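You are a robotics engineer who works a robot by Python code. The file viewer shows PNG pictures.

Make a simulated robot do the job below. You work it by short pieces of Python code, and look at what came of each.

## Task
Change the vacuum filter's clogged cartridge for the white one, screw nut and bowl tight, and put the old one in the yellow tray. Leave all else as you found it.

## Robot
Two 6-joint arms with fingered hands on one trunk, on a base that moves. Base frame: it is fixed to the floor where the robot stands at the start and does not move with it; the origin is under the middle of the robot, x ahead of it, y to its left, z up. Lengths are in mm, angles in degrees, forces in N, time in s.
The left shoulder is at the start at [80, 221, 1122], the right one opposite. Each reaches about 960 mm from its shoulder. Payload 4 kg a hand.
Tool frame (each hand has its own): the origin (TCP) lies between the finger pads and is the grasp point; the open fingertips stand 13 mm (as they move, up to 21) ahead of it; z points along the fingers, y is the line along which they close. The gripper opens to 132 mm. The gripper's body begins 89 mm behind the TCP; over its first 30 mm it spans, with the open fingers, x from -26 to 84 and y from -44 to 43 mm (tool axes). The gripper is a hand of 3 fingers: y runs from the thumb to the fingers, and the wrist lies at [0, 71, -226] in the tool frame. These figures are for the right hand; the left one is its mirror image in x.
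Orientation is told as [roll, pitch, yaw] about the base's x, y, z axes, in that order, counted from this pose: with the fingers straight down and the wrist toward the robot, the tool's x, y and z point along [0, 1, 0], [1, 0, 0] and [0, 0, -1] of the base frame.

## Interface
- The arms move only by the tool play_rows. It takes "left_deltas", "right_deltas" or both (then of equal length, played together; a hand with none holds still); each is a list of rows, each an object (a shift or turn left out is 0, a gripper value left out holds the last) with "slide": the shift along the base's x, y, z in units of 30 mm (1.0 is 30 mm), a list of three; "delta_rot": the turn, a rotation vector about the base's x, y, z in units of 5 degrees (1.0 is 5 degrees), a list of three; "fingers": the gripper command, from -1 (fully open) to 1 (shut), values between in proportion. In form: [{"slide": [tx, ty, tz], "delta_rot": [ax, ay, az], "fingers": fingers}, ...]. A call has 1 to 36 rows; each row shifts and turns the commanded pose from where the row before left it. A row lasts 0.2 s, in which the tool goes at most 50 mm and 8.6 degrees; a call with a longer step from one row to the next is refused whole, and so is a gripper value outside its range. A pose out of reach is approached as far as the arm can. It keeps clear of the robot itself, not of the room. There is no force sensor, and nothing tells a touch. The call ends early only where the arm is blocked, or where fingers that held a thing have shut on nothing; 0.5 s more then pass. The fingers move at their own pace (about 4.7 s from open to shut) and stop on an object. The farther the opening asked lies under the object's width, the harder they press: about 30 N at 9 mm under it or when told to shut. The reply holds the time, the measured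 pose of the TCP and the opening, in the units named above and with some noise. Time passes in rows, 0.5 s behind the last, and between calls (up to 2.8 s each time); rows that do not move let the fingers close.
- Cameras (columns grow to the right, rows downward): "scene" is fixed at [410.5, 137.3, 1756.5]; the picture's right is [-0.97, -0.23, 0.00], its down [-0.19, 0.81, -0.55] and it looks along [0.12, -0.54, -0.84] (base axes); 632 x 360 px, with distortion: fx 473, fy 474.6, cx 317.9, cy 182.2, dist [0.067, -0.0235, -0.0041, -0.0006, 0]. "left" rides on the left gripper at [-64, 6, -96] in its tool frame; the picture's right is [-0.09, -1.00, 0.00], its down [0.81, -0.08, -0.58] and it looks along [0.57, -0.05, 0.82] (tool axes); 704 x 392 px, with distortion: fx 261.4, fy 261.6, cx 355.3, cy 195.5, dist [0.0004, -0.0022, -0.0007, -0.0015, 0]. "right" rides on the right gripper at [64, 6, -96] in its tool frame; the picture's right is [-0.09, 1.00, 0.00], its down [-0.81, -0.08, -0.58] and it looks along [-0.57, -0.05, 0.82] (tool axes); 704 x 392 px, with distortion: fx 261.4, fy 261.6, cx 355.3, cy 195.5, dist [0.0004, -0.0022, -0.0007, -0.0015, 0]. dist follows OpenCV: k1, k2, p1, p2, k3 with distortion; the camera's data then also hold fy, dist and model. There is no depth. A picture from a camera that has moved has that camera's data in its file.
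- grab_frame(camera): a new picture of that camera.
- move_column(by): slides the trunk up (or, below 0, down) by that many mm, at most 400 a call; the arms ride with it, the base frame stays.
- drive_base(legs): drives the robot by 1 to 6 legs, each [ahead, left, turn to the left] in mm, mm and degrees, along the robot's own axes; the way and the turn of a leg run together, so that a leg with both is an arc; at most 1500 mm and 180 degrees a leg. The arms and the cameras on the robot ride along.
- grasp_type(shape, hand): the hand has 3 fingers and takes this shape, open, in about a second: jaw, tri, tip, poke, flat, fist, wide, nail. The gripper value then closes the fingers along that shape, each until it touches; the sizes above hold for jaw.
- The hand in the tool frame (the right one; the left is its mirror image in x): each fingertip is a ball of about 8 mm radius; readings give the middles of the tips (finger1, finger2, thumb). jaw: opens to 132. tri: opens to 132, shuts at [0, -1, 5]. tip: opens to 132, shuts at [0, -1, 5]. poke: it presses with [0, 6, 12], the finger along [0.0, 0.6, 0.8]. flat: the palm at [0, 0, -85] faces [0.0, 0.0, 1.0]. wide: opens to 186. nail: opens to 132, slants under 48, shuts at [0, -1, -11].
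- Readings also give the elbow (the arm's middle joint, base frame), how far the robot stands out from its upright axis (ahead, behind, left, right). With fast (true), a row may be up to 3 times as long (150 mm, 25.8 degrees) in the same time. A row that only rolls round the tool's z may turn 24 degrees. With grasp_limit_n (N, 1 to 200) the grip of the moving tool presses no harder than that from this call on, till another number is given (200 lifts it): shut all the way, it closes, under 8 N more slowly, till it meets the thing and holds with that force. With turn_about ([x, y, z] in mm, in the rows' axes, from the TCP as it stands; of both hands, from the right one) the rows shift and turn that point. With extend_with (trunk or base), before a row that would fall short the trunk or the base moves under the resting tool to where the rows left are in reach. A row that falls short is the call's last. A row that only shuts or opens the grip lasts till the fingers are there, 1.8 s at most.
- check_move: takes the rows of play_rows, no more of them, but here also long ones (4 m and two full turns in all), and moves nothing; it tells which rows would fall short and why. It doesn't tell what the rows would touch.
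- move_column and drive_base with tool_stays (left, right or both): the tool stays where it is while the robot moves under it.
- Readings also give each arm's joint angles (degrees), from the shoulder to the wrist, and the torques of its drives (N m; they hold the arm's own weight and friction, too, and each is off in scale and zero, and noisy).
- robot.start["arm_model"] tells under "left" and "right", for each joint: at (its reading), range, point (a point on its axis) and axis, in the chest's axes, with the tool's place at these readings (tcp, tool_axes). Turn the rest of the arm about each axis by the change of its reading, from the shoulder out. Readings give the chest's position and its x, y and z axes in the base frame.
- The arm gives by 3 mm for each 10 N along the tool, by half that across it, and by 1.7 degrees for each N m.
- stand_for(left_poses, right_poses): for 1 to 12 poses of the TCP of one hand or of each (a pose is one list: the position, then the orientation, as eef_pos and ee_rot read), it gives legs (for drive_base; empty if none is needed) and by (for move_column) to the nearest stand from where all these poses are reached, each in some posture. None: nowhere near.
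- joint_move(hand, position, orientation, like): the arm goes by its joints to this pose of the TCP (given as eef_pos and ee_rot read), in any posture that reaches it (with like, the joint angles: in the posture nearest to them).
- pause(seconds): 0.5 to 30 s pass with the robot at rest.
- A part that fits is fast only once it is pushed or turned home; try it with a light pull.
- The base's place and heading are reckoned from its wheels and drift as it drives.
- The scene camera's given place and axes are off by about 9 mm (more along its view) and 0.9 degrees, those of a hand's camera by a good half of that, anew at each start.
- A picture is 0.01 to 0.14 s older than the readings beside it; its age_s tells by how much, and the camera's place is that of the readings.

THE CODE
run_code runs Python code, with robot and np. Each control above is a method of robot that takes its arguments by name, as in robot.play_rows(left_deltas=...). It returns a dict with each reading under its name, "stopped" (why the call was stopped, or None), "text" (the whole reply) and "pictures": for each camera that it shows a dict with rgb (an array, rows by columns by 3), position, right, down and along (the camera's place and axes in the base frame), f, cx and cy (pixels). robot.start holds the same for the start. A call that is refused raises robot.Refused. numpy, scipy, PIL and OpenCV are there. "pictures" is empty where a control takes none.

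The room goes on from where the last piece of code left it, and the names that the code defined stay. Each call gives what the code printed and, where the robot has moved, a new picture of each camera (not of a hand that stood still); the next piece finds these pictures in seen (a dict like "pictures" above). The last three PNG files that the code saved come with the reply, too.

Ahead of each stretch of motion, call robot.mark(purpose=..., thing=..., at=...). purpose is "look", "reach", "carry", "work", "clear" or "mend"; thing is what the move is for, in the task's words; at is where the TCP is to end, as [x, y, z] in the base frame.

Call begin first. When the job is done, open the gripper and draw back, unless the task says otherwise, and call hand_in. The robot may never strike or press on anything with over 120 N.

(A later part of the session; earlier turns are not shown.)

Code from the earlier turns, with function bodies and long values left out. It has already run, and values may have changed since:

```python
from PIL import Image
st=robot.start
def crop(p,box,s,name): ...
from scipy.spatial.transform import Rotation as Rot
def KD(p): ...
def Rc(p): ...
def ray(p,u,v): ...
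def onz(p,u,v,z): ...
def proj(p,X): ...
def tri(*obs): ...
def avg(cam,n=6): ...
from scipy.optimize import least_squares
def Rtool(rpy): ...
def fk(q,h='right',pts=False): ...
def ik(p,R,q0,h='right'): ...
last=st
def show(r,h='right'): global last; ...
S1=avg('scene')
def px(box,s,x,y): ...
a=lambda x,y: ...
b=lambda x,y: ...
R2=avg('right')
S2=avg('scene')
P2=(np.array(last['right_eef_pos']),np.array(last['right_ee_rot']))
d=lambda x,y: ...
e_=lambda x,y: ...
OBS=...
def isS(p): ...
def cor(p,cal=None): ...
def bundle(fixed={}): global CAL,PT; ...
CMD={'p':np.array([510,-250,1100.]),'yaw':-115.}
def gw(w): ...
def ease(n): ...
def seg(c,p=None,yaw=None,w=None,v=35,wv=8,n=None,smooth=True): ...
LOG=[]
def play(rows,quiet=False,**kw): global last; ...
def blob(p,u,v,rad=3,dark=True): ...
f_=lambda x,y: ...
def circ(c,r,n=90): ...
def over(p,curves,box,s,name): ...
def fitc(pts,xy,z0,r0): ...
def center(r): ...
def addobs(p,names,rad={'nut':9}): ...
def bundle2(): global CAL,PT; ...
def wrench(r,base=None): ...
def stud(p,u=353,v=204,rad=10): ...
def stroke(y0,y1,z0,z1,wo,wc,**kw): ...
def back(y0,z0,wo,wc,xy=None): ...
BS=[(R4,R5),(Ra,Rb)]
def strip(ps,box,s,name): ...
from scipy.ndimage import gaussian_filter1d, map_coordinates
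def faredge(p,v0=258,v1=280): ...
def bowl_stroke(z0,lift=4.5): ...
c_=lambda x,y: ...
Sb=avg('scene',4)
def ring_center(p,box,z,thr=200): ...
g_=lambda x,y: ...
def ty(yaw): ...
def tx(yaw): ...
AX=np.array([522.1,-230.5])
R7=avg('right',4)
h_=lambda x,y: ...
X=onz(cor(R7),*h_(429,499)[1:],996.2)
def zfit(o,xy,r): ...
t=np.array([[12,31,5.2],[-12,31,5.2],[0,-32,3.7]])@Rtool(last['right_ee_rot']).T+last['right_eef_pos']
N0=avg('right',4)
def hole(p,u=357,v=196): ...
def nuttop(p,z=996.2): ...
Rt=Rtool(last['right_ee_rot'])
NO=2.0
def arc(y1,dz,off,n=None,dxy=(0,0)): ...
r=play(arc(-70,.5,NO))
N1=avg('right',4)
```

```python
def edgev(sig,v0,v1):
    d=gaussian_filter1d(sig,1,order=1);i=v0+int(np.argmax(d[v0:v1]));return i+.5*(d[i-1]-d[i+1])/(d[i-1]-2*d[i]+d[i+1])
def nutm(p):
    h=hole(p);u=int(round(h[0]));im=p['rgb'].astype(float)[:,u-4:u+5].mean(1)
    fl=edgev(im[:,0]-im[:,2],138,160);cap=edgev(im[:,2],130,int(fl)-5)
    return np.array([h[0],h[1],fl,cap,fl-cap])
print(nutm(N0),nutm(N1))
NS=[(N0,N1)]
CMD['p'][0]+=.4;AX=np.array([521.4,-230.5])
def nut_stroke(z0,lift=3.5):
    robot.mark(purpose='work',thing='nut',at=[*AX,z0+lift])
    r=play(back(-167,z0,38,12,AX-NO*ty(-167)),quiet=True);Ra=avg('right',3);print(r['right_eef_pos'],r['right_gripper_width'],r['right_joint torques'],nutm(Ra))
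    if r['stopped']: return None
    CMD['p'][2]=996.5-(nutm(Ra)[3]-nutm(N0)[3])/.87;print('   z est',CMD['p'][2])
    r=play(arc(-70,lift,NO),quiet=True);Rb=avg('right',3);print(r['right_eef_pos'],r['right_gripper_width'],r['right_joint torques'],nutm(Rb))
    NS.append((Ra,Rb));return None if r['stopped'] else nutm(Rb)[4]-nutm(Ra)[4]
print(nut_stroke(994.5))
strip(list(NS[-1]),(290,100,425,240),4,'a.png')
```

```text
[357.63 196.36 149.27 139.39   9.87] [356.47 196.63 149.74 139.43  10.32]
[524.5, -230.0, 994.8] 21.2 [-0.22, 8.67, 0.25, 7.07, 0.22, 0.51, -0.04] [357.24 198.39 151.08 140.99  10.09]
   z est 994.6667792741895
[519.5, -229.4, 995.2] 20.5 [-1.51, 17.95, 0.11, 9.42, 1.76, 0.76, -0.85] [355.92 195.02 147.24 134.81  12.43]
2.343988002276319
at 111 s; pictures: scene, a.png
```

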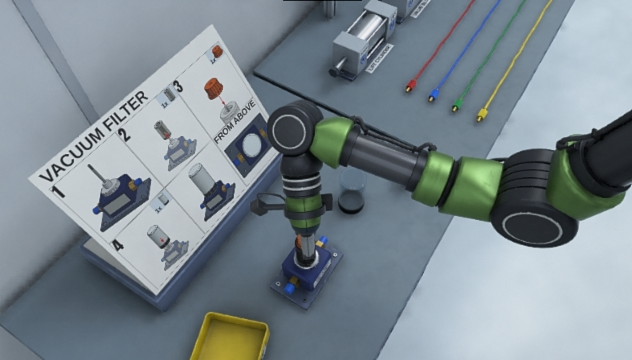

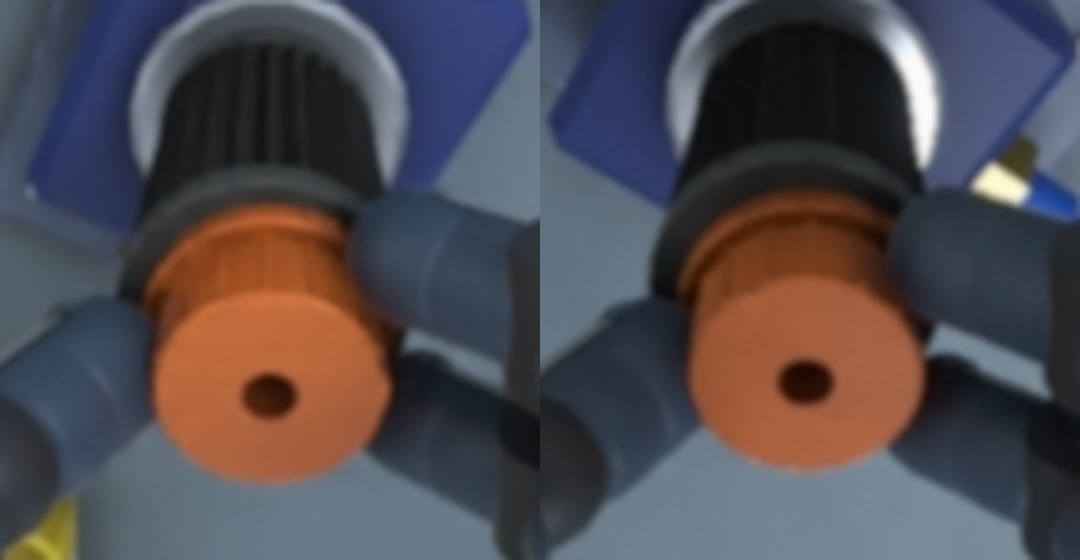

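```python
# camera in the tool frame (nominal, from the first reading)
Rt0=Rtool(st['right_ee_rot']);CT=np.array([64,6,-96.]);CR=Rc(R2)@Rtool(P2[1])
print(Rtool(P2[1]).T@(R2['position']-P2[0]),CR)
CT=Rtool(P2[1]).T@(R2['position']-P2[0])
def tcp_of(p):
    Rt=Rc(p).T@CR;return np.array(p['position'])-Rt@CT,Rt
def cam_at(p,pos,Rt):
    q=dict(p);q['position']=pos+Rt@CT;q['right'],q['down'],q['along']=CR@Rt.T;return q
def locate(p,names=('FR','BR'),extra=[],verbose=True):
    pos,Rt=tcp_of(p);ob=list(extra)
    for n in names:
        u,v=proj(cor(p),PT[n])[0];ob.append((PT[n],np.array(blob(p,u,v,2.8)[1:]),.2))
    def cam(x): return cam_at(p,pos+x[:3],Rot.from_rotvec(np.radians(x[3:])).as_matrix()@Rt)
    s=least_squares(lambda x:np.concatenate([x[:3]/.7,x[3:]/.2]+[(proj(cor(cam(x)),X)[0]-uv)/sg for X,uv,sg in ob]),np.zeros(6))
    if verbose: print('   located',pos+s.x[:3],'corr',s.x,'rms',np.sqrt(np.mean(s.fun**2)).round(2))
    return pos+s.x[:3],cam(s.x)
OBS['nut'].append((N0,*hole(N0)))
for n in('FR','BR'): OBS[n].append(blob(N0,*proj(cor(N0),PT[n])[0],2.8))
for n in('BL','FL','BR'): OBS[n].append(blob(N1,*proj(cor(N1),PT[n])[0],2.8))
for A_,B_ in BS[1:9:2]:
    OBS['nut']+=[(A_,*stud(A_,353,200)),(B_,*stud(B_,353,199))]
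    for n in('FR','BR'): OBS[n].append(blob(A_,*proj(cor(A_),PT[n])[0],2.8))
    for n in('BL','FL','BR'): OBS[n].append(blob(B_,*proj(cor(B_),PT[n])[0],2.8))
bundle2()
robot.mark(purpose='work',thing='nut',at=[*AX,997.5])
r=play(back(-167,997.5,38,12,AX-NO*ty(-167))[:-1]);Ra=avg('right',3);print(nutm(Ra))
locate(Ra,extra=[(PT['nut']+[0,0,.5],hole(Ra),.3)]);locate(N0,extra=[(PT['nut'],hole(N0),.3)])
strip([N0,Ra],(290,100,425,240),4,'a.png')
```

```text
[ 62.41   5.2  -97.57] [[-0.09  1.    0.  ]
 [-0.81 -0.07 -0.58]
 [-0.57 -0.05  0.82]]
cal [ 2.42 -4.21 -4.72 -0.05  0.4   0.07 -1.18  8.22  0.3  -0.52 -0.13 -0.76] 
sd [0.39 1.98 2.69 0.16 0.12 0.15 3.94 4.39 3.78 0.26 0.24 0.23] rms 0.4738501690064319
nut [ 521.09 -230.5   996.43] [0.25 0.26 3.31]
BL [ 570.18 -187.78  860.29] [0.38 0.4  3.64]
FL [ 510.58 -166.16  861.61] [0.47 0.4  3.56]
FR [ 471.83 -272.61  860.92] [0.39 0.34 3.6 ]
BR [ 531.6  -294.37  861.44] [0.32 0.34 3.41]
white [ 343.94 -491.73  908.77] [1.02 0.91 3.46]
seam [ 196.49 -547.15  841.82] [3.21 3.71 5.73]
[[-0.07  0.05  0.11 -0.04 -0.06  0.05]
 [ 0.31 -0.47 -0.91  0.01 -0.04 -0.11]
 [-0.77 -0.36 -0.09 -0.07  0.13  0.03]
 [ 0.7   0.01 -0.16  0.   -0.06 -0.04]
 [-0.34  0.47  0.81 -0.01 -0.03 -0.01]
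 [-0.28  0.23  0.22  0.01 -0.1   0.08]
 [ 0.24 -0.39 -0.41 -0.01  0.09 -0.04]
 [-0.84 -0.3  -0.18 -0.01  0.03  0.08]
 [ 0.03 -0.61 -0.29  0.1   0.02  0.02]
 [ 0.72  0.32  0.09  0.06 -0.06 -0.1 ]
 [-0.69  0.87 -0.27  0.13  0.08  0.02]
 [-0.74  0.24  0.42 -0.01  0.08  0.05]
 [ 0.45 -0.   -0.42  0.   -0.06 -0.  ]
 [ 0.72  0.54  0.57 -0.02  0.01 -0.05]
 [ 0.49 -0.41  0.1   0.05 -0.12  0.03]
 [ 0.02 -0.16 -0.   -0.15  0.05  0.02]
 [-0.02  0.02  0.21 -0.01  0.03 -0.05]
 [ 0.07 -0.09  0.25  0.04  0.01  0.01]]
t 113.9 stop None [523.9, -230.7, 996.9] [-0.2, 0.1, -167.5] w 37.3
   tips [[11.5, 26.5, 6.2], [-12.0, 28.1, 5.5], [0.2, -27.7, 4.1]] q [3.9, -1.1, 0.0, 100.9, 12.1, -61.3, 161.6] 
   tq [-0.07, 8.52, 0.16, 7.9, 0.17, 0.42, 0.09] chest [2.3, 0.1, 1577.7]
   cmd {'p': array([ 523.35, -230.05,  997.5 ]), 'yaw': -167}
[358.15 197.   150.3  140.29  10.01]
   located [ 523.57 -231.13  995.8 ] corr [ 0.6  -0.44  0.01 -0.08  0.02  0.1 ] rms 0.39
   located [ 523.28 -231.    995.6 ] corr [ 0.29 -0.43 -0.37  0.    0.11 -0.02] rms 0.32
at 114 s; pictures: scene, right, a.png
```

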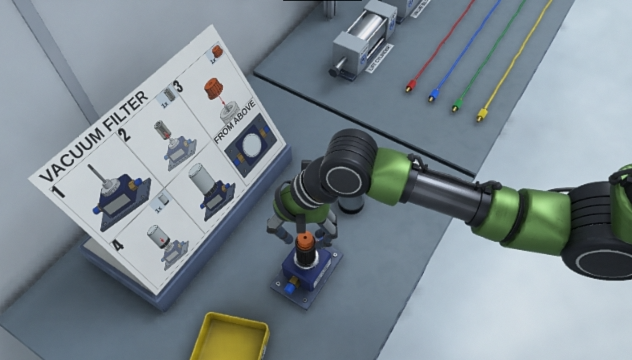

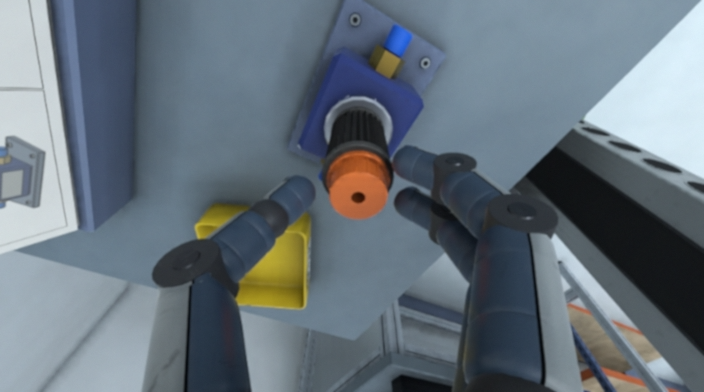

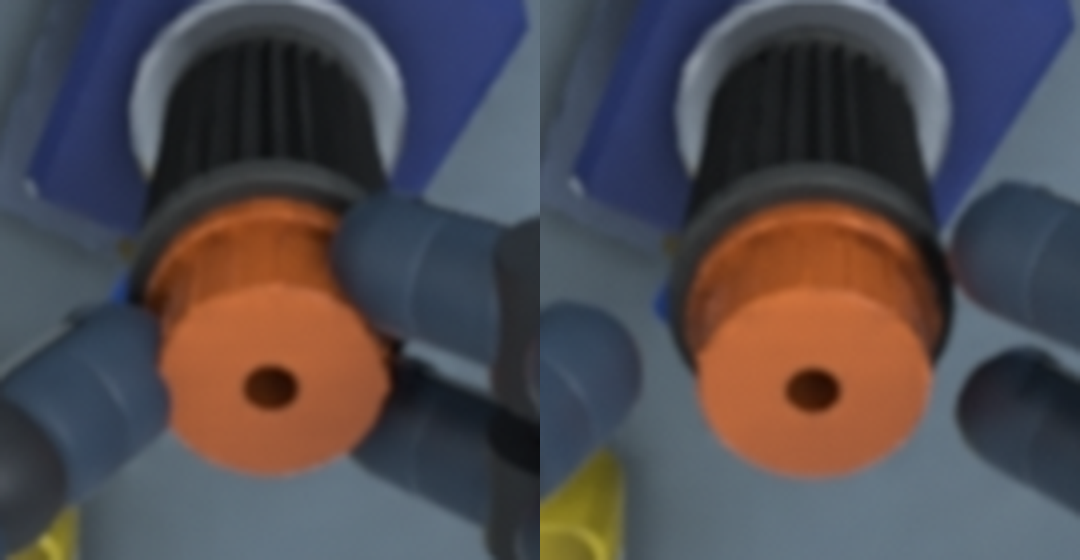

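```python
CT=np.array([64,6,-96.])
for cc,r in LOG[-5:]: print(cc['p'],r['right_gripper_width'],r['right_fingertips'])
strip([NS[0][0],NS[1][0]],(300,135,410,235),5,'a.png');strip([NS[0][1],NS[1][1]],(300,135,410,235),5,'b.png')
crop(Ra,(270,130,440,240),7,'c.png')
pos,q_=locate(Ra,extra=[(PT['nut']+[0,0,.5],hole(Ra),.3)])
```

```text
[ 523.37 -230.21  996.5 ] 22.8 [[12.4, 18.2, 5.2], [-12.3, 17.9, 4.8], [0.1, -16.5, 1.9]]
[ 521.13 -228.78  997.  ] 22.5 [[11.8, 17.1, 4.8], [-12.3, 17.9, 4.8], [0.1, -16.5, 1.9]]
[ 523.35 -230.05  994.67] 21.2 [[12.2, 19.6, 6.2], [-11.9, 18.4, 6.4], [-0.1, -19.3, 4.0]]
[ 520.72 -228.62  998.17] 20.5 [[12.2, 19.6, 6.2], [-11.8, 18.0, 4.9], [0.1, -17.1, 3.1]]
[ 523.35 -230.05  997.5 ] 37.3 [[11.5, 26.5, 6.2], [-12.0, 28.1, 5.5], [0.2, -27.7, 4.1]]
   located [ 524.01 -229.41  997.38] corr [ 0.6  -0.44  0.01 -0.08  0.02  0.1 ] rms 0.39
at 114 s; pictures: a.png, b.png, c.png
```

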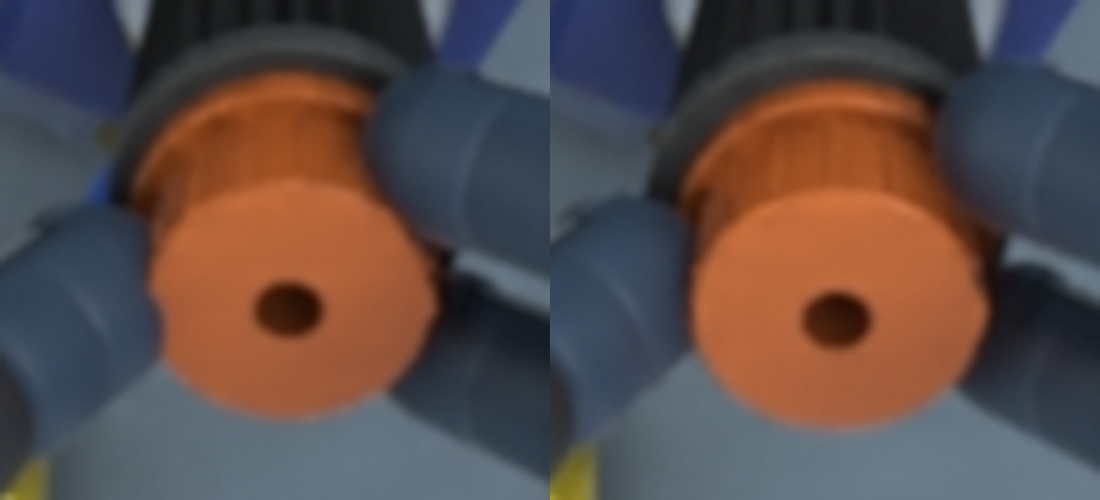

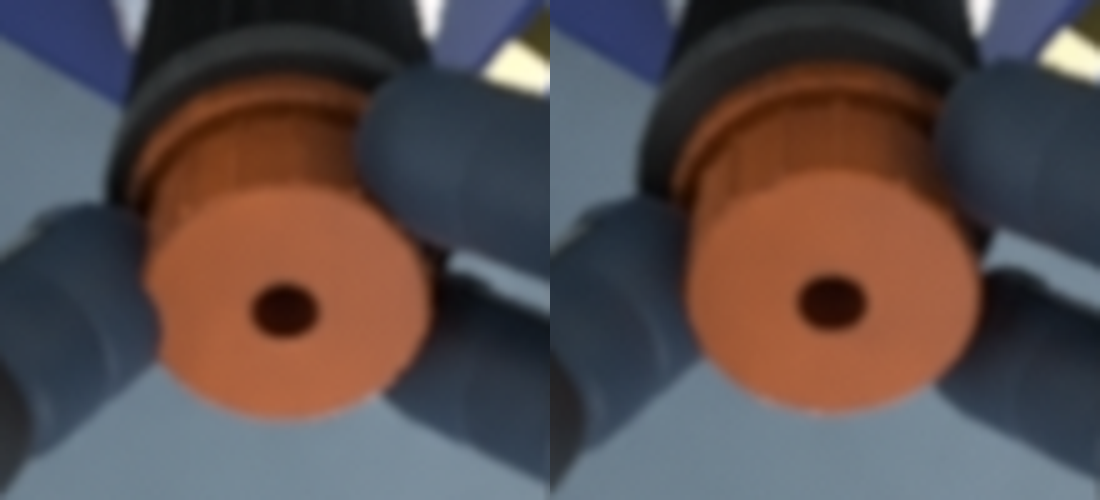

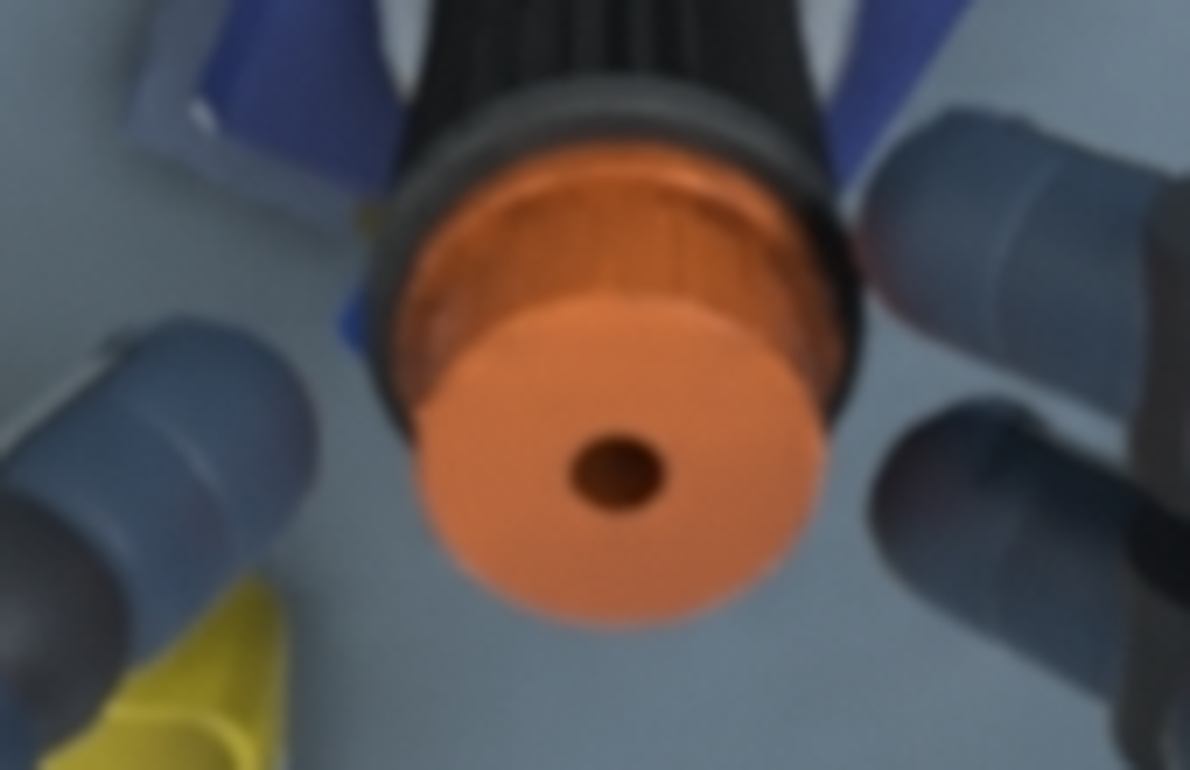

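```python
AX=np.array([521.1,-230.5]);NO=2.2;CMD['p']=pos.copy();NT=194
def nut_turn(z0,lift=2.5):
    global NT
    r=play(seg(CMD,[*(AX-NO*ty(-167)),z0],n=1,w=12)+[{'fingers':gw(12)},{},{}],quiet=True);Ra=avg('right',3);print(r['right_eef_pos'],r['right_gripper_width'],r['right_fingertips'],r['right_joint torques'],nutm(Ra))
    r=play(arc(-70,lift,NO),quiet=True);Rb=avg('right',3);print(r['right_eef_pos'],r['right_gripper_width'],r['right_fingertips'],r['right_joint torques'],nutm(Rb))
    NT+=97;NS.append((Ra,Rb));locate(Ra);locate(Rb,('BL','FL','BR'))
nut_turn(995.5)
strip(list(NS[-1]),(290,100,425,240),4,'a.png')
```

```text
[523.4, -231.4, 995.2] 18.9 [[11.9, 18.8, 6.4], [-11.9, 18.3, 5.8], [0.1, -19.3, 3.9]] [0.1, 8.6, -0.16, 6.92, 0.18, 0.35, 0.03] [356.24 199.17 152.   142.8    9.21]
[517.4, -230.7, 997.2] 19.0 [[12.2, 19.5, 6.3], [-11.9, 13.9, 3.4], [0.3, -16.8, 2.4]] [-2.45, 16.1, 0.42, 8.58, 1.64, 1.17, -0.85] [355.29 189.25 141.74 130.12  11.62]
   located [ 523.12 -230.62  996.86] corr [-0.22  0.78 -0.18  0.16  0.03  0.03] rms 0.48
   located [ 516.01 -229.64  997.77] corr [-0.27 -0.22  0.52 -0.05  0.04  0.09] rms 0.34
at 119 s; pictures: scene, right, a.png
```

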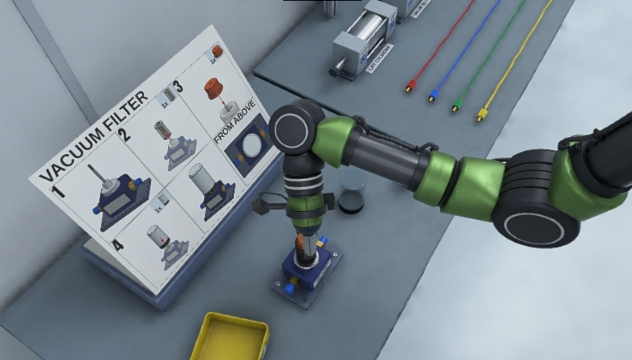

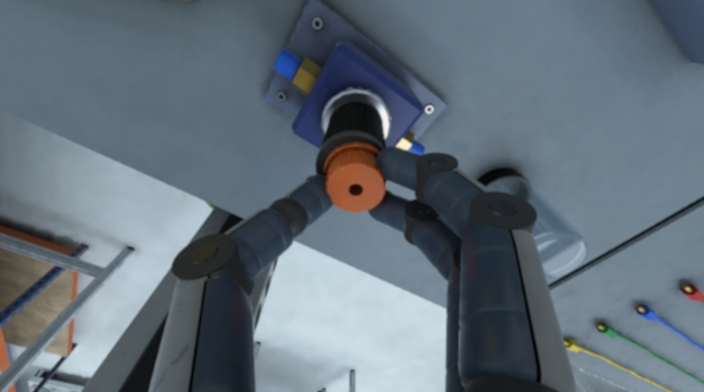

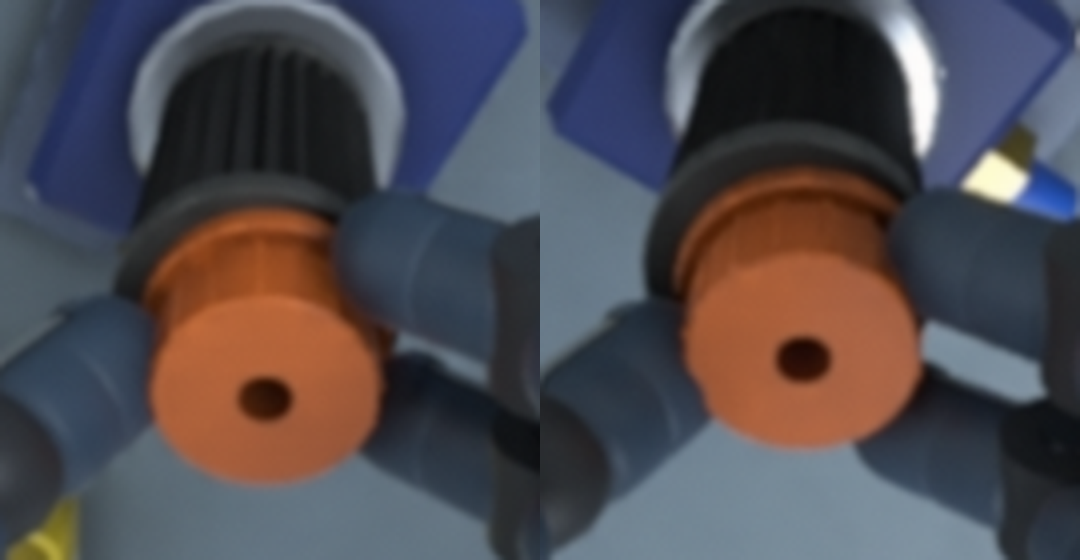

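```python
def unwrap(p,r=13.6,z0=-13,z1=1,span=80):
    names=('FR','BR') if p['position'][1]<-280 else ('BL','FL','BR')
    pos,q=locate(p,names,verbose=False);q=cor(q)
    o,dv=ray(q,*hole(p));t=np.dot(AX-o[:2],dv[:2])/np.dot(dv[:2],dv[:2]);X=o+t*dv
    a0=np.arctan2(o[1]-X[1],o[0]-X[0]);an=a0+np.radians(np.linspace(span,-span,800));zz=np.linspace(z0,z1,90)
    A_,Z=np.meshgrid(an,zz);P=np.c_[X[0]+r*np.cos(A_.ravel()),X[1]+r*np.sin(A_.ravel()),X[2]+Z.ravel()]
    uv=proj(q,P);g=map_coordinates(p['rgb'][...,0].astype(float),[uv[:,1],uv[:,0]],order=3).reshape(A_.shape)
    g=g/gaussian_filter1d(g,35,axis=1);print(X,np.degrees(a0).round(1))
    return np.clip(128+(g-1)*1200,0,255).astype(np.uint8)
Image.fromarray(np.vstack([unwrap(p) for pr in NS for p in pr]+[unwrap(Ra)])).save('a.png')
```

```text
[ 520.78 -230.54  996.95] -82.1
[ 521.02 -230.18  996.61] 14.5
[ 520.72 -230.55  996.38] -82.4
[ 521.06 -230.32  996.67] 13.8
[ 520.92 -230.52  996.62] -83.0
[ 521.02 -230.18  996.94] 13.7
[ 520.85 -230.53  997.1 ] -82.7
at 119 s; pictures: a.png
```

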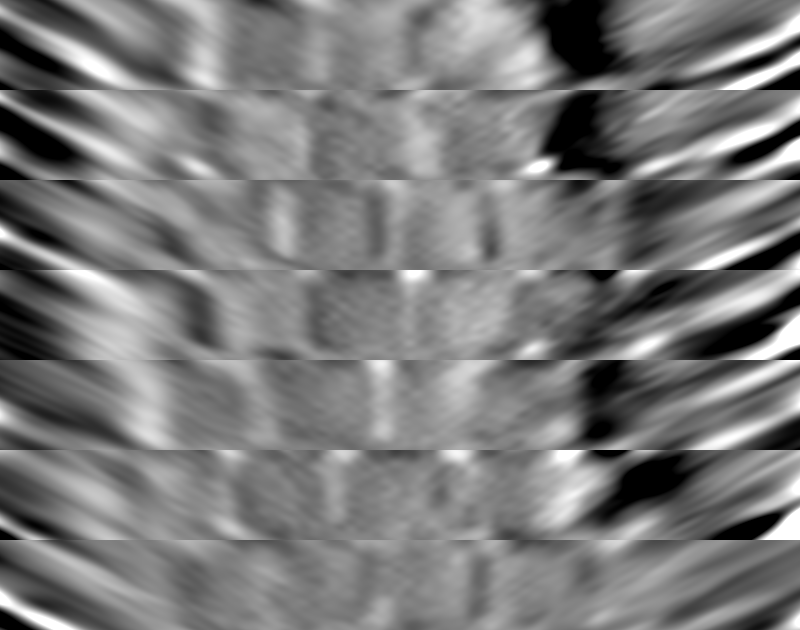

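```python
NT=271
def nut_back(z0):
    robot.mark(purpose='work',thing='nut',at=[*AX,z0])
    r=play(back(-167,z0,38,12,AX-NO*ty(-167))[:-1],quiet=True);Ro=avg('right',4);print('open',r['right_eef_pos'],nutm(Ro))
    pos,_=locate(Ro,extra=[(PT['nut']+[0,0,NT/360],hole(Ro),.3)]);CMD['p']=pos.copy();NOP.append(Ro);return Ro
NOP=[Ra]
Ro=nut_back(998.3);nut_turn(998.3,1.5)
strip(list(NS[-1]),(290,100,425,240),4,'a.png')
Image.fromarray(np.vstack([unwrap(p) for p in NOP+list(NS[-1])])).save('b.png')
```

```text
open [523.1, -230.8, 997.1] [357.85 196.32 149.6  140.     9.6 ]
   located [ 523.91 -229.76  998.55] corr [ 0.49  0.63  0.3  -0.01  0.01  0.05] rms 0.39
[523.0, -231.1, 996.7] 18.0 [[11.9, 16.5, 5.1], [-12.4, 18.3, 4.6], [0.1, -17.5, 3.8]] [0.56, 8.64, 0.28, 7.76, -0.05, 0.13, -0.02] [357.35 197.7  150.97 141.23   9.74]
[521.5, -228.1, 996.8] 18.6 [[11.9, 16.5, 5.1], [-12.4, 18.3, 4.6], [0.1, -17.5, 3.8]] [0.14, 12.93, 0.2, 6.88, 0.34, -1.22, 0.44] [357.08 196.81 149.75 139.18  10.57]
   located [ 523.26 -230.24  998.37] corr [ 1.02 -0.11 -0.33 -0.   -0.22  0.06] rms 0.63
   located [ 520.6  -227.77  998.73] corr [-0.02  0.03  0.36  0.01  0.01 -0.05] rms 0.23
[ 520.85 -230.53  997.1 ] -82.7
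[ 520.84 -230.54  996.64] -82.3
[ 520.59 -230.57  997.47] -82.2
[ 521.05 -230.29  996.89] 14.1
at 127 s; pictures: scene, right, a.png, b.png
```

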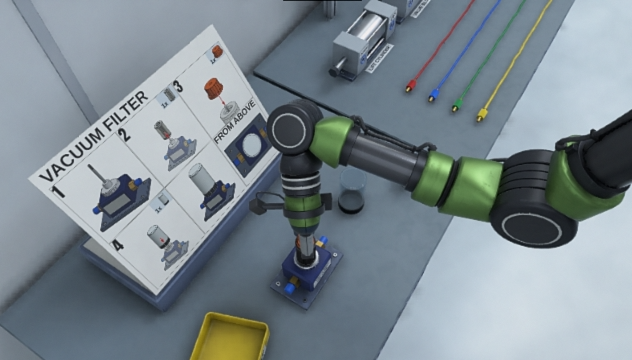

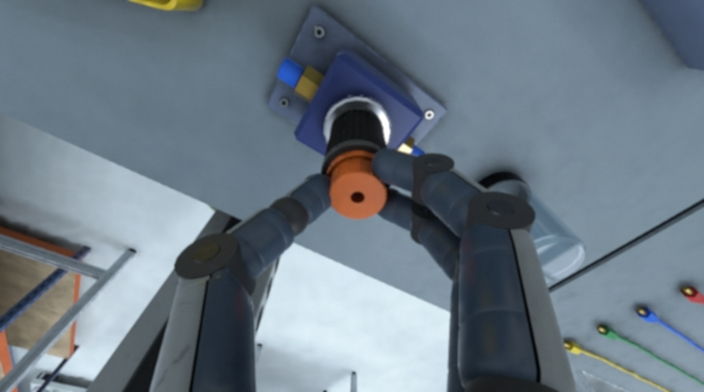

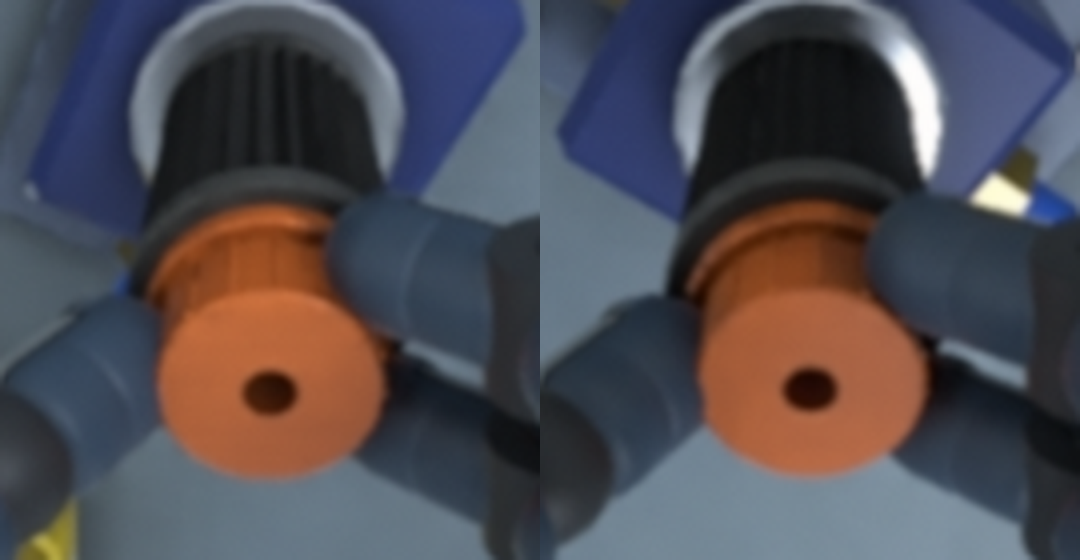

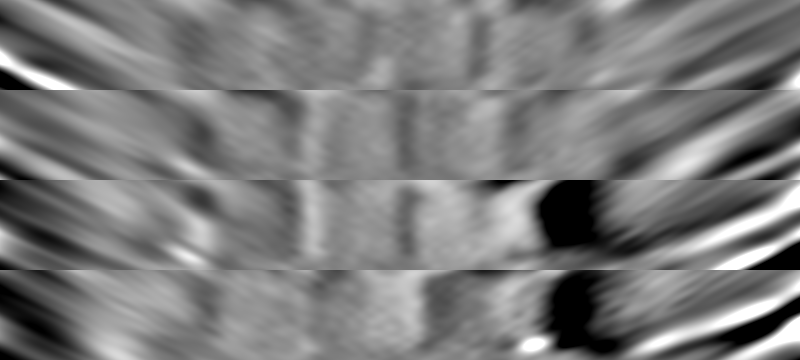

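```python
def shole(p,u=304.7,v=237):
    g=p['rgb'][...,0].astype(float);yy,xx=np.mgrid[:g.shape[0],:g.shape[1]];m=(xx-u)**2+(yy-v)**2<4.2**2
    def f(k): return k[0]+k[5]*(xx[m]-u)+k[6]*(yy[m]-v)-k[1]*np.exp(-(((xx[m]-k[2])**2+(yy[m]-k[3])**2)/(2*k[4]**2))**1.3)-g[m]
    return least_squares(f,[200,150,u,v,1.2,0,0]).x[2:4]
dvdz=(proj(cor(Sb),PT['nut']+[0,0,1])-proj(cor(Sb),PT['nut']))[0];SH0=shole(Sb);print(SH0,shole(S1),shole(S2),dvdz)
def nutrise():
    s=avg('scene',8);h=shole(s);print('scene hole',h,'rise',round((h-SH0)[1]/dvdz[1],2));return (h-SH0)[1]/dvdz[1]
Ro=nut_back(998.6);nutrise()
Image.fromarray(np.vstack([unwrap(p) for p in NOP])).save('b.png')
```

```text
[304.7  237.12] [304.7 237.1] [304.68 237.1 ] [-0.02 -0.26]
open [521.9, -230.7, 997.6] [355.48 197.04 150.54 140.69   9.86]
   located [ 522.87 -230.29  998.84] corr [ 0.15  0.08  0.06 -0.08  0.04  0.08] rms 0.27
scene hole [304.76 236.99] rise 0.5
[ 520.85 -230.53  997.1 ] -82.7
[ 520.84 -230.54  996.64] -82.3
[ 520.91 -230.52  997.06] -83.1
at 130 s; pictures: scene, right, b.png
```

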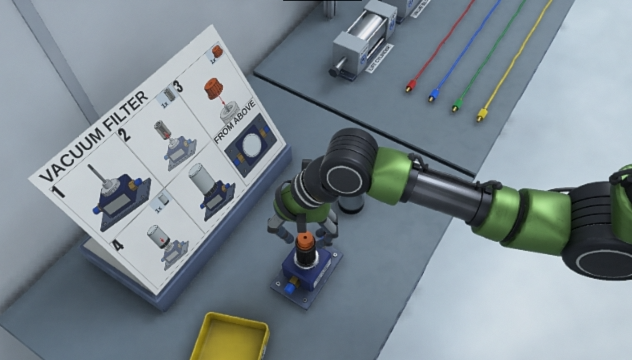

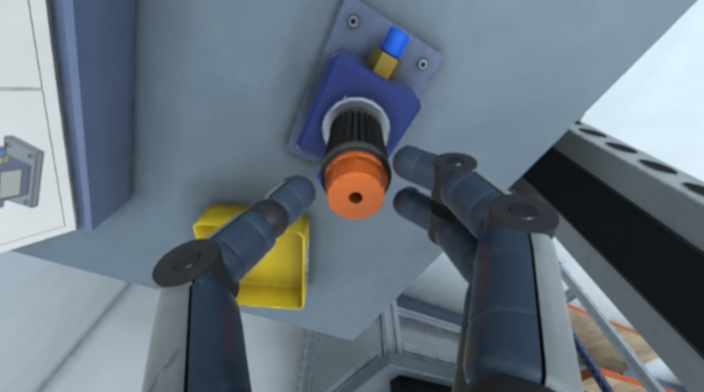

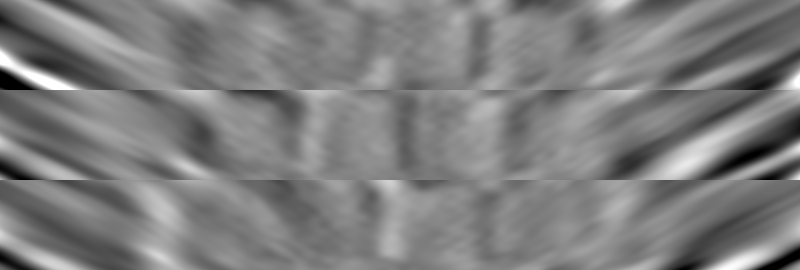

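```python
NT=210
def nut_turn(z0,lift=2.5):
    global NT
    r=play(seg(CMD,[*(AX-NO*ty(-167)),z0],n=1,w=12)+[{'fingers':gw(12)},{},{}],quiet=True);Ra=avg('right',3);print(r['right_eef_pos'],r['right_gripper_width'],r['right_joint torques'],nutm(Ra))
    r=play(arc(-70,lift,NO,dxy=(.3,0)),quiet=True);Rb=avg('right',3);print(r['right_eef_pos'],r['right_gripper_width'],r['right_joint torques'],nutm(Rb))
    NT+=97;NS.append((Ra,Rb));locate(Ra);locate(Rb,('BL','FL','BR'));return nutm(Rb)[4]-nutm(Ra)[4]
s=nut_turn(998.6,2.5);print(s)
strip(list(NS[-1]),(290,100,425,240),4,'a.png')
if s<1.6:
    Ro=nut_back(998.9);nutrise()
    Image.fromarray(np.vstack([unwrap(p) for p in NOP])).save('b.png')
```

```text
[523.0, -228.4, 996.7] 21.5 [0.41, 9.94, 0.4, 8.45, -0.17, 0.5, -0.05] [356.4  197.27 150.24 140.3    9.94]
[520.4, -229.0, 997.5] 21.4 [0.28, 16.07, 0.32, 9.0, 0.69, -0.35, 0.02] [356.1  196.75 149.58 138.6   10.98]
   located [ 523.01 -229.83  997.93] corr [ 0.03 -0.16 -0.2  -0.02 -0.02 -0.01] rms 0.16
   located [ 520.14 -228.24  998.62] corr [-0.02  0.32  0.47  0.01 -0.02 -0.01] rms 0.32
1.0366298954802176
open [522.3, -231.3, 998.3] [357.29 197.2  150.57 140.48  10.08]
   located [ 523.7  -230.15  998.6 ] corr [ 0.47 -0.62 -0.24  0.    0.09  0.06] rms 0.44
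scene hole [304.69 236.9 ] rise 0.82
[ 520.85 -230.53  997.1 ] -82.7
[ 520.84 -230.54  996.64] -82.3
[ 520.91 -230.52  997.06] -83.1
[ 520.8  -230.54  998.02] -82.5
at 137 s; pictures: scene, a.png, b.png
```

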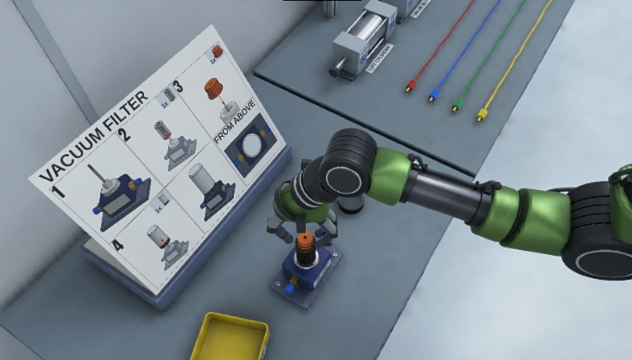

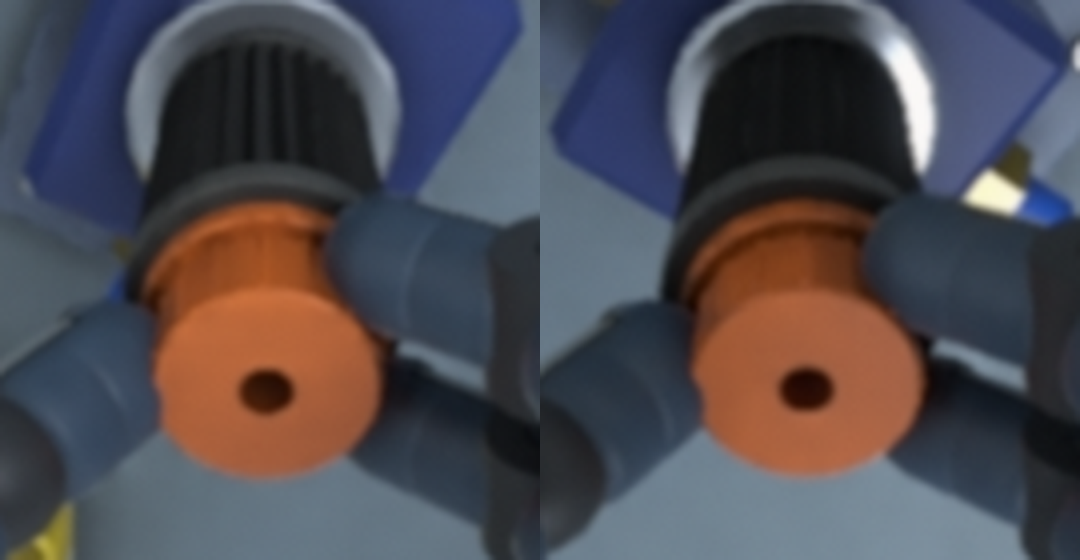

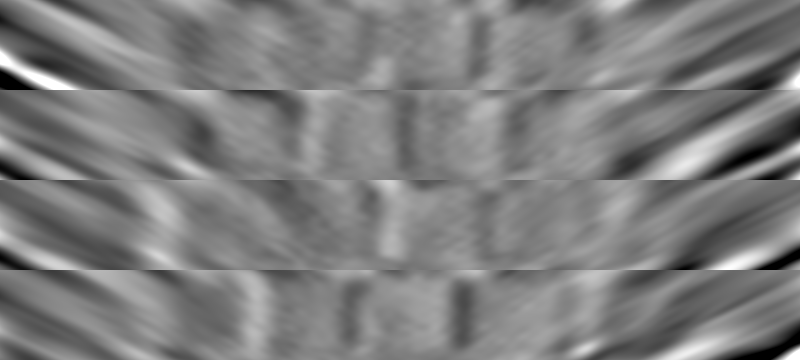

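```python
for k in range(4):
    z=998.2+NT/360
    s=nut_turn(z,3);print('gap change',s,'NT',NT)
    if s>1.8 or last['stopped'] or abs(nutm(NS[-1][1])[1]-nutm(NS[-1][0])[1])>2.5: break
    Ro=nut_back(998.2+NT/360);nutrise()
strip(list(NS[-1]),(290,100,425,240),4,'a.png')
```

```text
[522.0, -231.8, 997.8] 22.8 [0.05, 8.91, 0.07, 8.23, 0.14, 0.19, 0.05] [356.78 198.72 152.06 141.86  10.2 ]
[522.0, -228.2, 996.9] 22.8 [0.73, 12.95, 0.39, 7.71, 0.37, -1.74, 0.58] [356.82 198.13 151.16 139.99  11.16]
   located [ 523.3  -230.59  998.36] corr [ 0.44 -0.33 -0.21 -0.05 -0.1  -0.06] rms 0.38
   located [ 521.08 -227.87  998.96] corr [ 0.04  0.54  0.5   0.11 -0.   -0.05] rms 0.38
gap change 0.9592501798011028 NT 404
open [523.7, -230.4, 997.5] [356.51 197.36 150.41 140.    10.42]
   located [ 523.29 -229.78  998.02] corr [ 0.55 -0.1   0.72 -0.14  0.03  0.05] rms 0.5
scene hole [304.66 236.87] rise 0.96
[523.7, -230.6, 997.5] 21.5 [0.75, 10.0, 0.38, 10.22, -0.11, 0.4, -0.08] [356.54 197.65 150.87 140.42  10.45]
[521.8, -228.3, 998.9] 21.1 [0.65, 16.05, 0.2, 10.13, 0.6, -1.05, 0.3] [356.16 196.77 149.82 138.64  11.17]
   located [ 523.16 -230.25  998.7 ] corr [ 0.18  0.03 -0.05  0.01 -0.04 -0.06] rms 0.17
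   located [ 521.06 -228.38  999.75] corr [-1.03  0.28  0.27  0.08  0.21 -0.03] rms 0.57
gap change 0.7263769067152452 NT 501
open [522.8, -231.2, 998.6] [354.89 197.69 151.19 140.57  10.63]
   located [ 522.66 -230.87  999.53] corr [ 0.21 -0.19 -0.29 -0.02  0.06  0.02] rms 0.23
scene hole [304.65 236.74] rise 1.47
[523.8, -229.8, 997.8] 21.7 [-0.08, 9.8, 0.43, 8.38, 0.03, 0.43, 0.05] [357.45 196.86 150.02 139.35  10.67]
[521.8, -228.4, 999.0] 21.7 [0.75, 15.47, 0.18, 9.85, 0.62, -0.23, 0.04] [357.35 196.42 149.06 137.73  11.33]
   located [ 523.57 -229.6   998.88] corr [-0.16 -0.67  0.16 -0.14  0.04  0.04] rms 0.42
   located [ 520.21 -227.59  999.7 ] corr [-0.16  0.09 -0.06  0.04  0.04  0.02] rms 0.15
gap change 0.6547393522831442 NT 598
open [523.8, -229.9, 998.9] [356.41 196.3  149.31 138.75  10.57]
   located [ 523.27 -229.9   999.66] corr [-0.45 -0.11 -0.28  0.07  0.15  0.02] rms 0.36
scene hole [304.67 236.65] rise 1.81
[524.1, -229.1, 997.9] 22.7 [0.47, 8.7, 0.38, 7.75, -0.08, 0.31, 0.07] [357.67 197.16 150.09 139.31  10.78]
[520.3, -228.5, 998.7] 22.1 [0.49, 16.12, 0.14, 9.01, 0.69, -0.31, -0.04] [357.13 196.38 148.86 137.18  11.68]
   located [ 523.82 -229.43  998.55] corr [ 0.14 -0.29 -0.02 -0.06 -0.03  0.01] rms 0.18
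   located [ 519.95 -227.85  999.52] corr [-0.17 -0.25  0.34 -0.07  0.03  0.01] rms 0.24
gap change 0.9000259296142019 NT 695
open [523.4, -229.2, 997.2] [356.4  197.73 150.77 139.67  11.11]
   located [ 523.21 -229.55  998.28] corr [ 0.8  -0.65  0.33 -0.13  0.03  0.03] rms 0.55
scene hole [304.65 236.58] rise 2.05
at 169 s; pictures: scene, a.png
```

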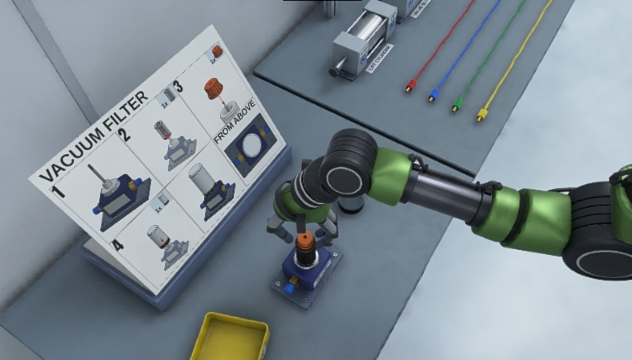

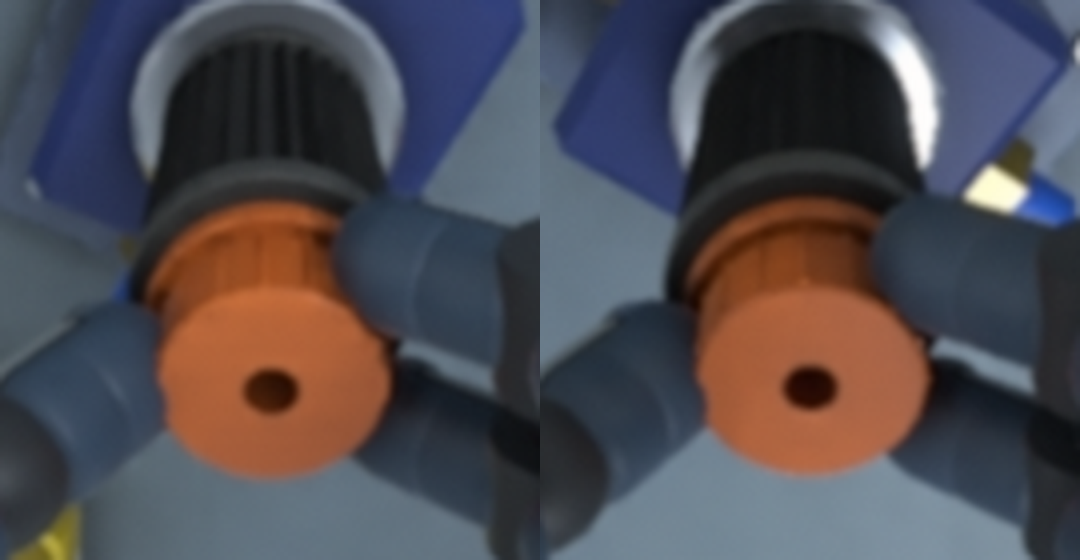

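```python
for k in range(4):
    z=997.7+NT/360
    s=nut_turn(z,3.5);print('gap change',s,'NT',NT)
    if s>1.6 or last['stopped'] or abs(nutm(NS[-1][1])[1]-nutm(NS[-1][0])[1])>2.5: break
    Ro=nut_back(998.2+NT/360);nutrise()
strip(list(NS[-1]),(290,100,425,240),4,'a.png')
```

```text
[523.7, -229.8, 999.2] 20.7 [-0.19, 8.85, 0.02, 8.14, 0.29, 0.29, 0.08] [356.75 197.91 151.29 140.29  10.99]
[522.8, -228.3, 998.8] 20.6 [0.88, 15.21, 0.33, 9.17, 0.51, -1.21, 0.41] [356.34 197.33 150.71 138.69  12.02]
   located [ 523.73 -230.78 1000.17] corr [-0.79 -0.08 -0.52  0.01  0.12 -0.06] rms 0.57
   located [ 521.4  -228.06 1000.8 ] corr [-0.46  0.21 -0.02  0.04  0.1  -0.15] rms 0.37
gap change 1.0240316113395806 NT 792
open [523.4, -230.8, 1000.8] [357.31 196.9  150.26 139.32  10.94]
   located [ 523.77 -230.7  1000.94] corr [ 1.25 -0.91 -0.52 -0.06 -0.06  0.15] rms 0.74
scene hole [304.66 236.47] rise 2.5
[524.2, -230.4, 999.5] 22.8 [0.29, 9.83, 0.1, 8.03, 0.01, 0.51, 0.06] [356.79 197.33 150.19 139.07  11.12]
[520.9, -228.9, 1000.3] 22.2 [-0.35, 15.1, 0.42, 8.84, 0.9, -1.26, 0.4] [356.07 196.11 148.98 137.14  11.84]
   located [ 523.23 -229.89 1000.14] corr [ 0.22 -0.25 -0.52 -0.02 -0.08  0.01] rms 0.41
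   located [ 520.12 -228.35 1000.87] corr [ 0.16 -0.41 -0.15 -0.09 -0.02 -0.1 ] rms 0.29
gap change 0.7224294369162578 NT 889
open [523.7, -230.6, 1001.0] [355.93 196.35 150.15 138.6   11.56]
   located [ 523.1  -230.47 1001.26] corr [-0.   -0.72 -0.77  0.04  0.09  0.02] rms 0.49
scene hole [304.66 236.38] rise 2.84
[524.0, -229.9, 997.8] 24.4 [-0.18, 9.19, 0.25, 7.64, 0.06, 0.33, 0.07] [356.02 197.34 150.14 138.62  11.52]
[520.5, -229.2, 999.8] 23.1 [-0.33, 17.47, 0.55, 10.14, 1.25, -0.49, -0.08] [356.41 196.42 149.01 136.74  12.26]
   located [ 522.46 -228.93  999.1 ] corr [ 0.66 -1.04 -0.11 -0.2  -0.14  0.01] rms 0.68
   located [ 519.72 -227.97 1000.45] corr [ 0.35 -0.1  -0.84  0.   -0.06 -0.03] rms 0.45
gap change 0.7465561058594687 NT 986
open [522.8, -230.0, 999.8] [355.46 196.78 150.12 138.18  11.94]
   located [ 522.79 -229.79 1000.14] corr [ 0.84 -0.33 -0.49  0.05  0.    0.01] rms 0.44
scene hole [304.66 236.32] rise 3.08
[523.6, -230.8, 999.8] 22.5 [0.33, 9.71, 0.01, 9.34, 0.21, 0.6, 0.0] [357.37 197.25 150.18 138.41  11.77]
[521.4, -228.4, 999.3] 21.9 [0.28, 19.01, 0.19, 10.77, 0.93, -0.27, 0.01] [356.49 196.35 149.21 136.79  12.42]
   located [ 523.48 -229.25  999.41] corr [-0.   -1.13  0.15 -0.23  0.01  0.07] rms 0.66
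   located [ 520.3  -227.98 1001.2 ] corr [-0.02 -0.32  0.58 -0.07  0.01 -0.06] rms 0.35
gap change 0.6489765024549854 NT 1083
open [524.1, -230.4, 1002.2] [357.96 193.67 147.29 135.72  11.57]
   located [ 523.95 -229.49 1002.58] corr [ 0.73  0.69  0.22  0.1  -0.03 -0.07] rms 0.47
scene hole [304.71 236.27] rise 3.27
at 198 s; pictures: scene, right, a.png
```

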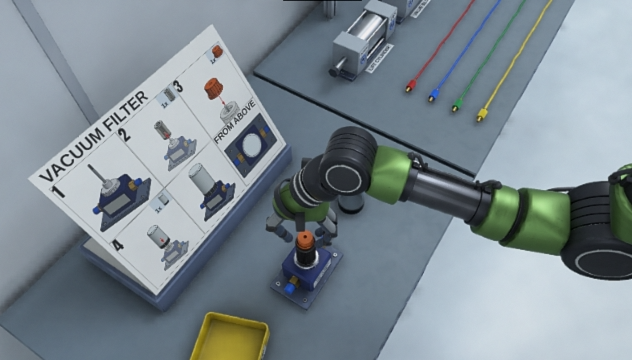

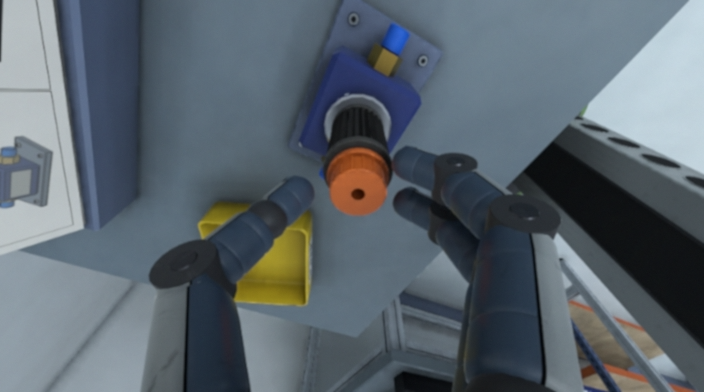

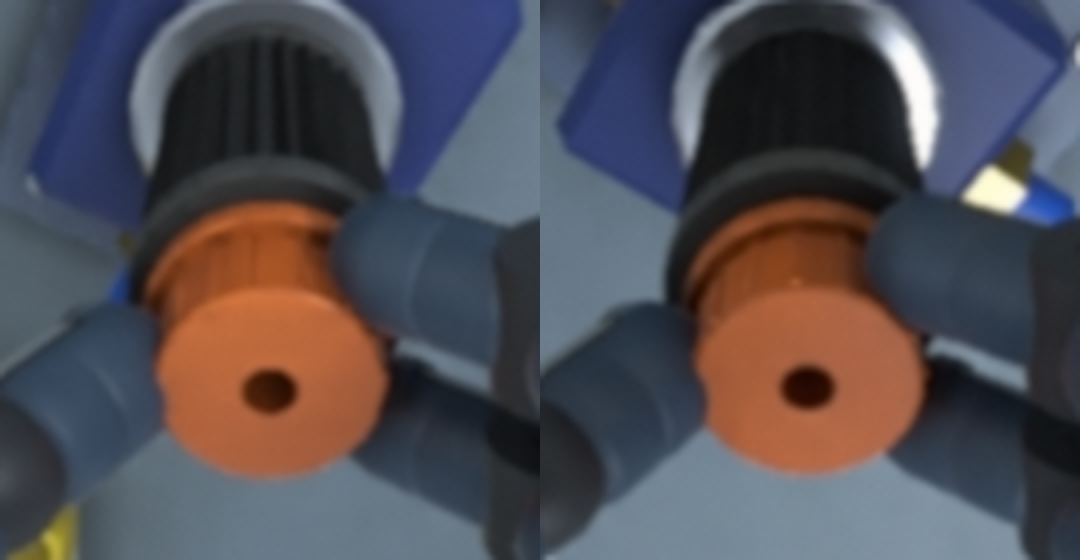

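```python
for k in range(3):
    z=998.5+NT/360
    s=nut_turn(z,3.5);print('gap change',s,'NT',NT)
    if s>1.6 or last['stopped'] or abs(nutm(NS[-1][1])[1]-nutm(NS[-1][0])[1])>2.5: break
    Ro=nut_back(998.2+NT/360);nutrise()
strip(list(NS[-1]),(290,100,425,240),4,'a.png')
```

```text
[522.8, -231.2, 1001.0] 22.8 [-0.41, 9.42, 0.25, 7.9, 0.11, 0.38, 0.09] [356.69 196.41 149.57 138.05  11.52]
[521.1, -229.0, 999.9] 22.5 [0.73, 15.11, 0.58, 9.26, 0.51, -1.04, 0.34] [356.28 195.76 148.72 136.2   12.52]
   located [ 523.33 -229.98 1001.34] corr [ 0.12 -0.23 -0.25 -0.03 -0.04 -0.06] rms 0.26
   located [ 520.47 -228.14 1001.77] corr [-0.53  0.12  0.55 -0.02  0.09 -0.07] rms 0.4
gap change 0.9969194060529958 NT 1180
open [523.9, -230.6, 1000.9] [355.61 197.93 151.41 139.37  12.04]
   located [ 523.04 -231.11 1001.6 ] corr [ 0.25 -0.1  -0.49  0.06  0.02 -0.  ] rms 0.28
scene hole [304.73 236.22] rise 3.45
[523.6, -229.3, 1000.3] 23.3 [0.19, 10.13, 0.24, 8.75, 0.13, 0.6, 0.07] [357.46 196.69 149.84 137.97  11.88]
[520.9, -227.2, 1001.9] 22.5 [-1.03, 16.5, 0.21, 9.42, 1.2, -0.72, 0.04] [357.07 195.97 148.83 136.05  12.78]
   located [ 523.31 -229.54 1001.13] corr [ 0.69 -1.03 -0.31 -0.19 -0.16  0.02] rms 0.71
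   located [ 520.03 -227.92 1001.89] corr [ 0.49 -0.08  0.34 -0.04 -0.11  0.03] rms 0.38
gap change 0.9052135512580435 NT 1277
open [523.5, -229.5, 1000.7] [356.43 196.79 150.26 137.99  12.28]
   located [ 523.28 -230.21 1001.52] corr [ 1.29  0.32  0.22 -0.01  0.04  0.02] rms 0.58
scene hole [304.63 236.13] rise 3.79
[524.4, -228.7, 1001.0] 22.1 [-0.24, 8.66, 0.23, 9.15, 0.57, 0.48, 0.16] [357.56 196.45 149.44 137.43  12.  ]
[520.9, -228.7, 1005.1] 21.7 [-0.26, 13.28, 0.4, 7.15, 0.49, -0.24, 0.01] [360.24 196.41 148.96 132.28  16.68]
   located [ 523.78 -229.55 1001.83] corr [-0.22 -0.97 -0.45 -0.17  0.01 -0.01] rms 0.61
   located [ 519.75 -227.86 1005.42] corr [-0.68  0.28  0.65  0.04  0.14 -0.08] rms 0.49
gap change 4.677100315280654 NT 1374
at 218 s; pictures: scene, right, a.png
```

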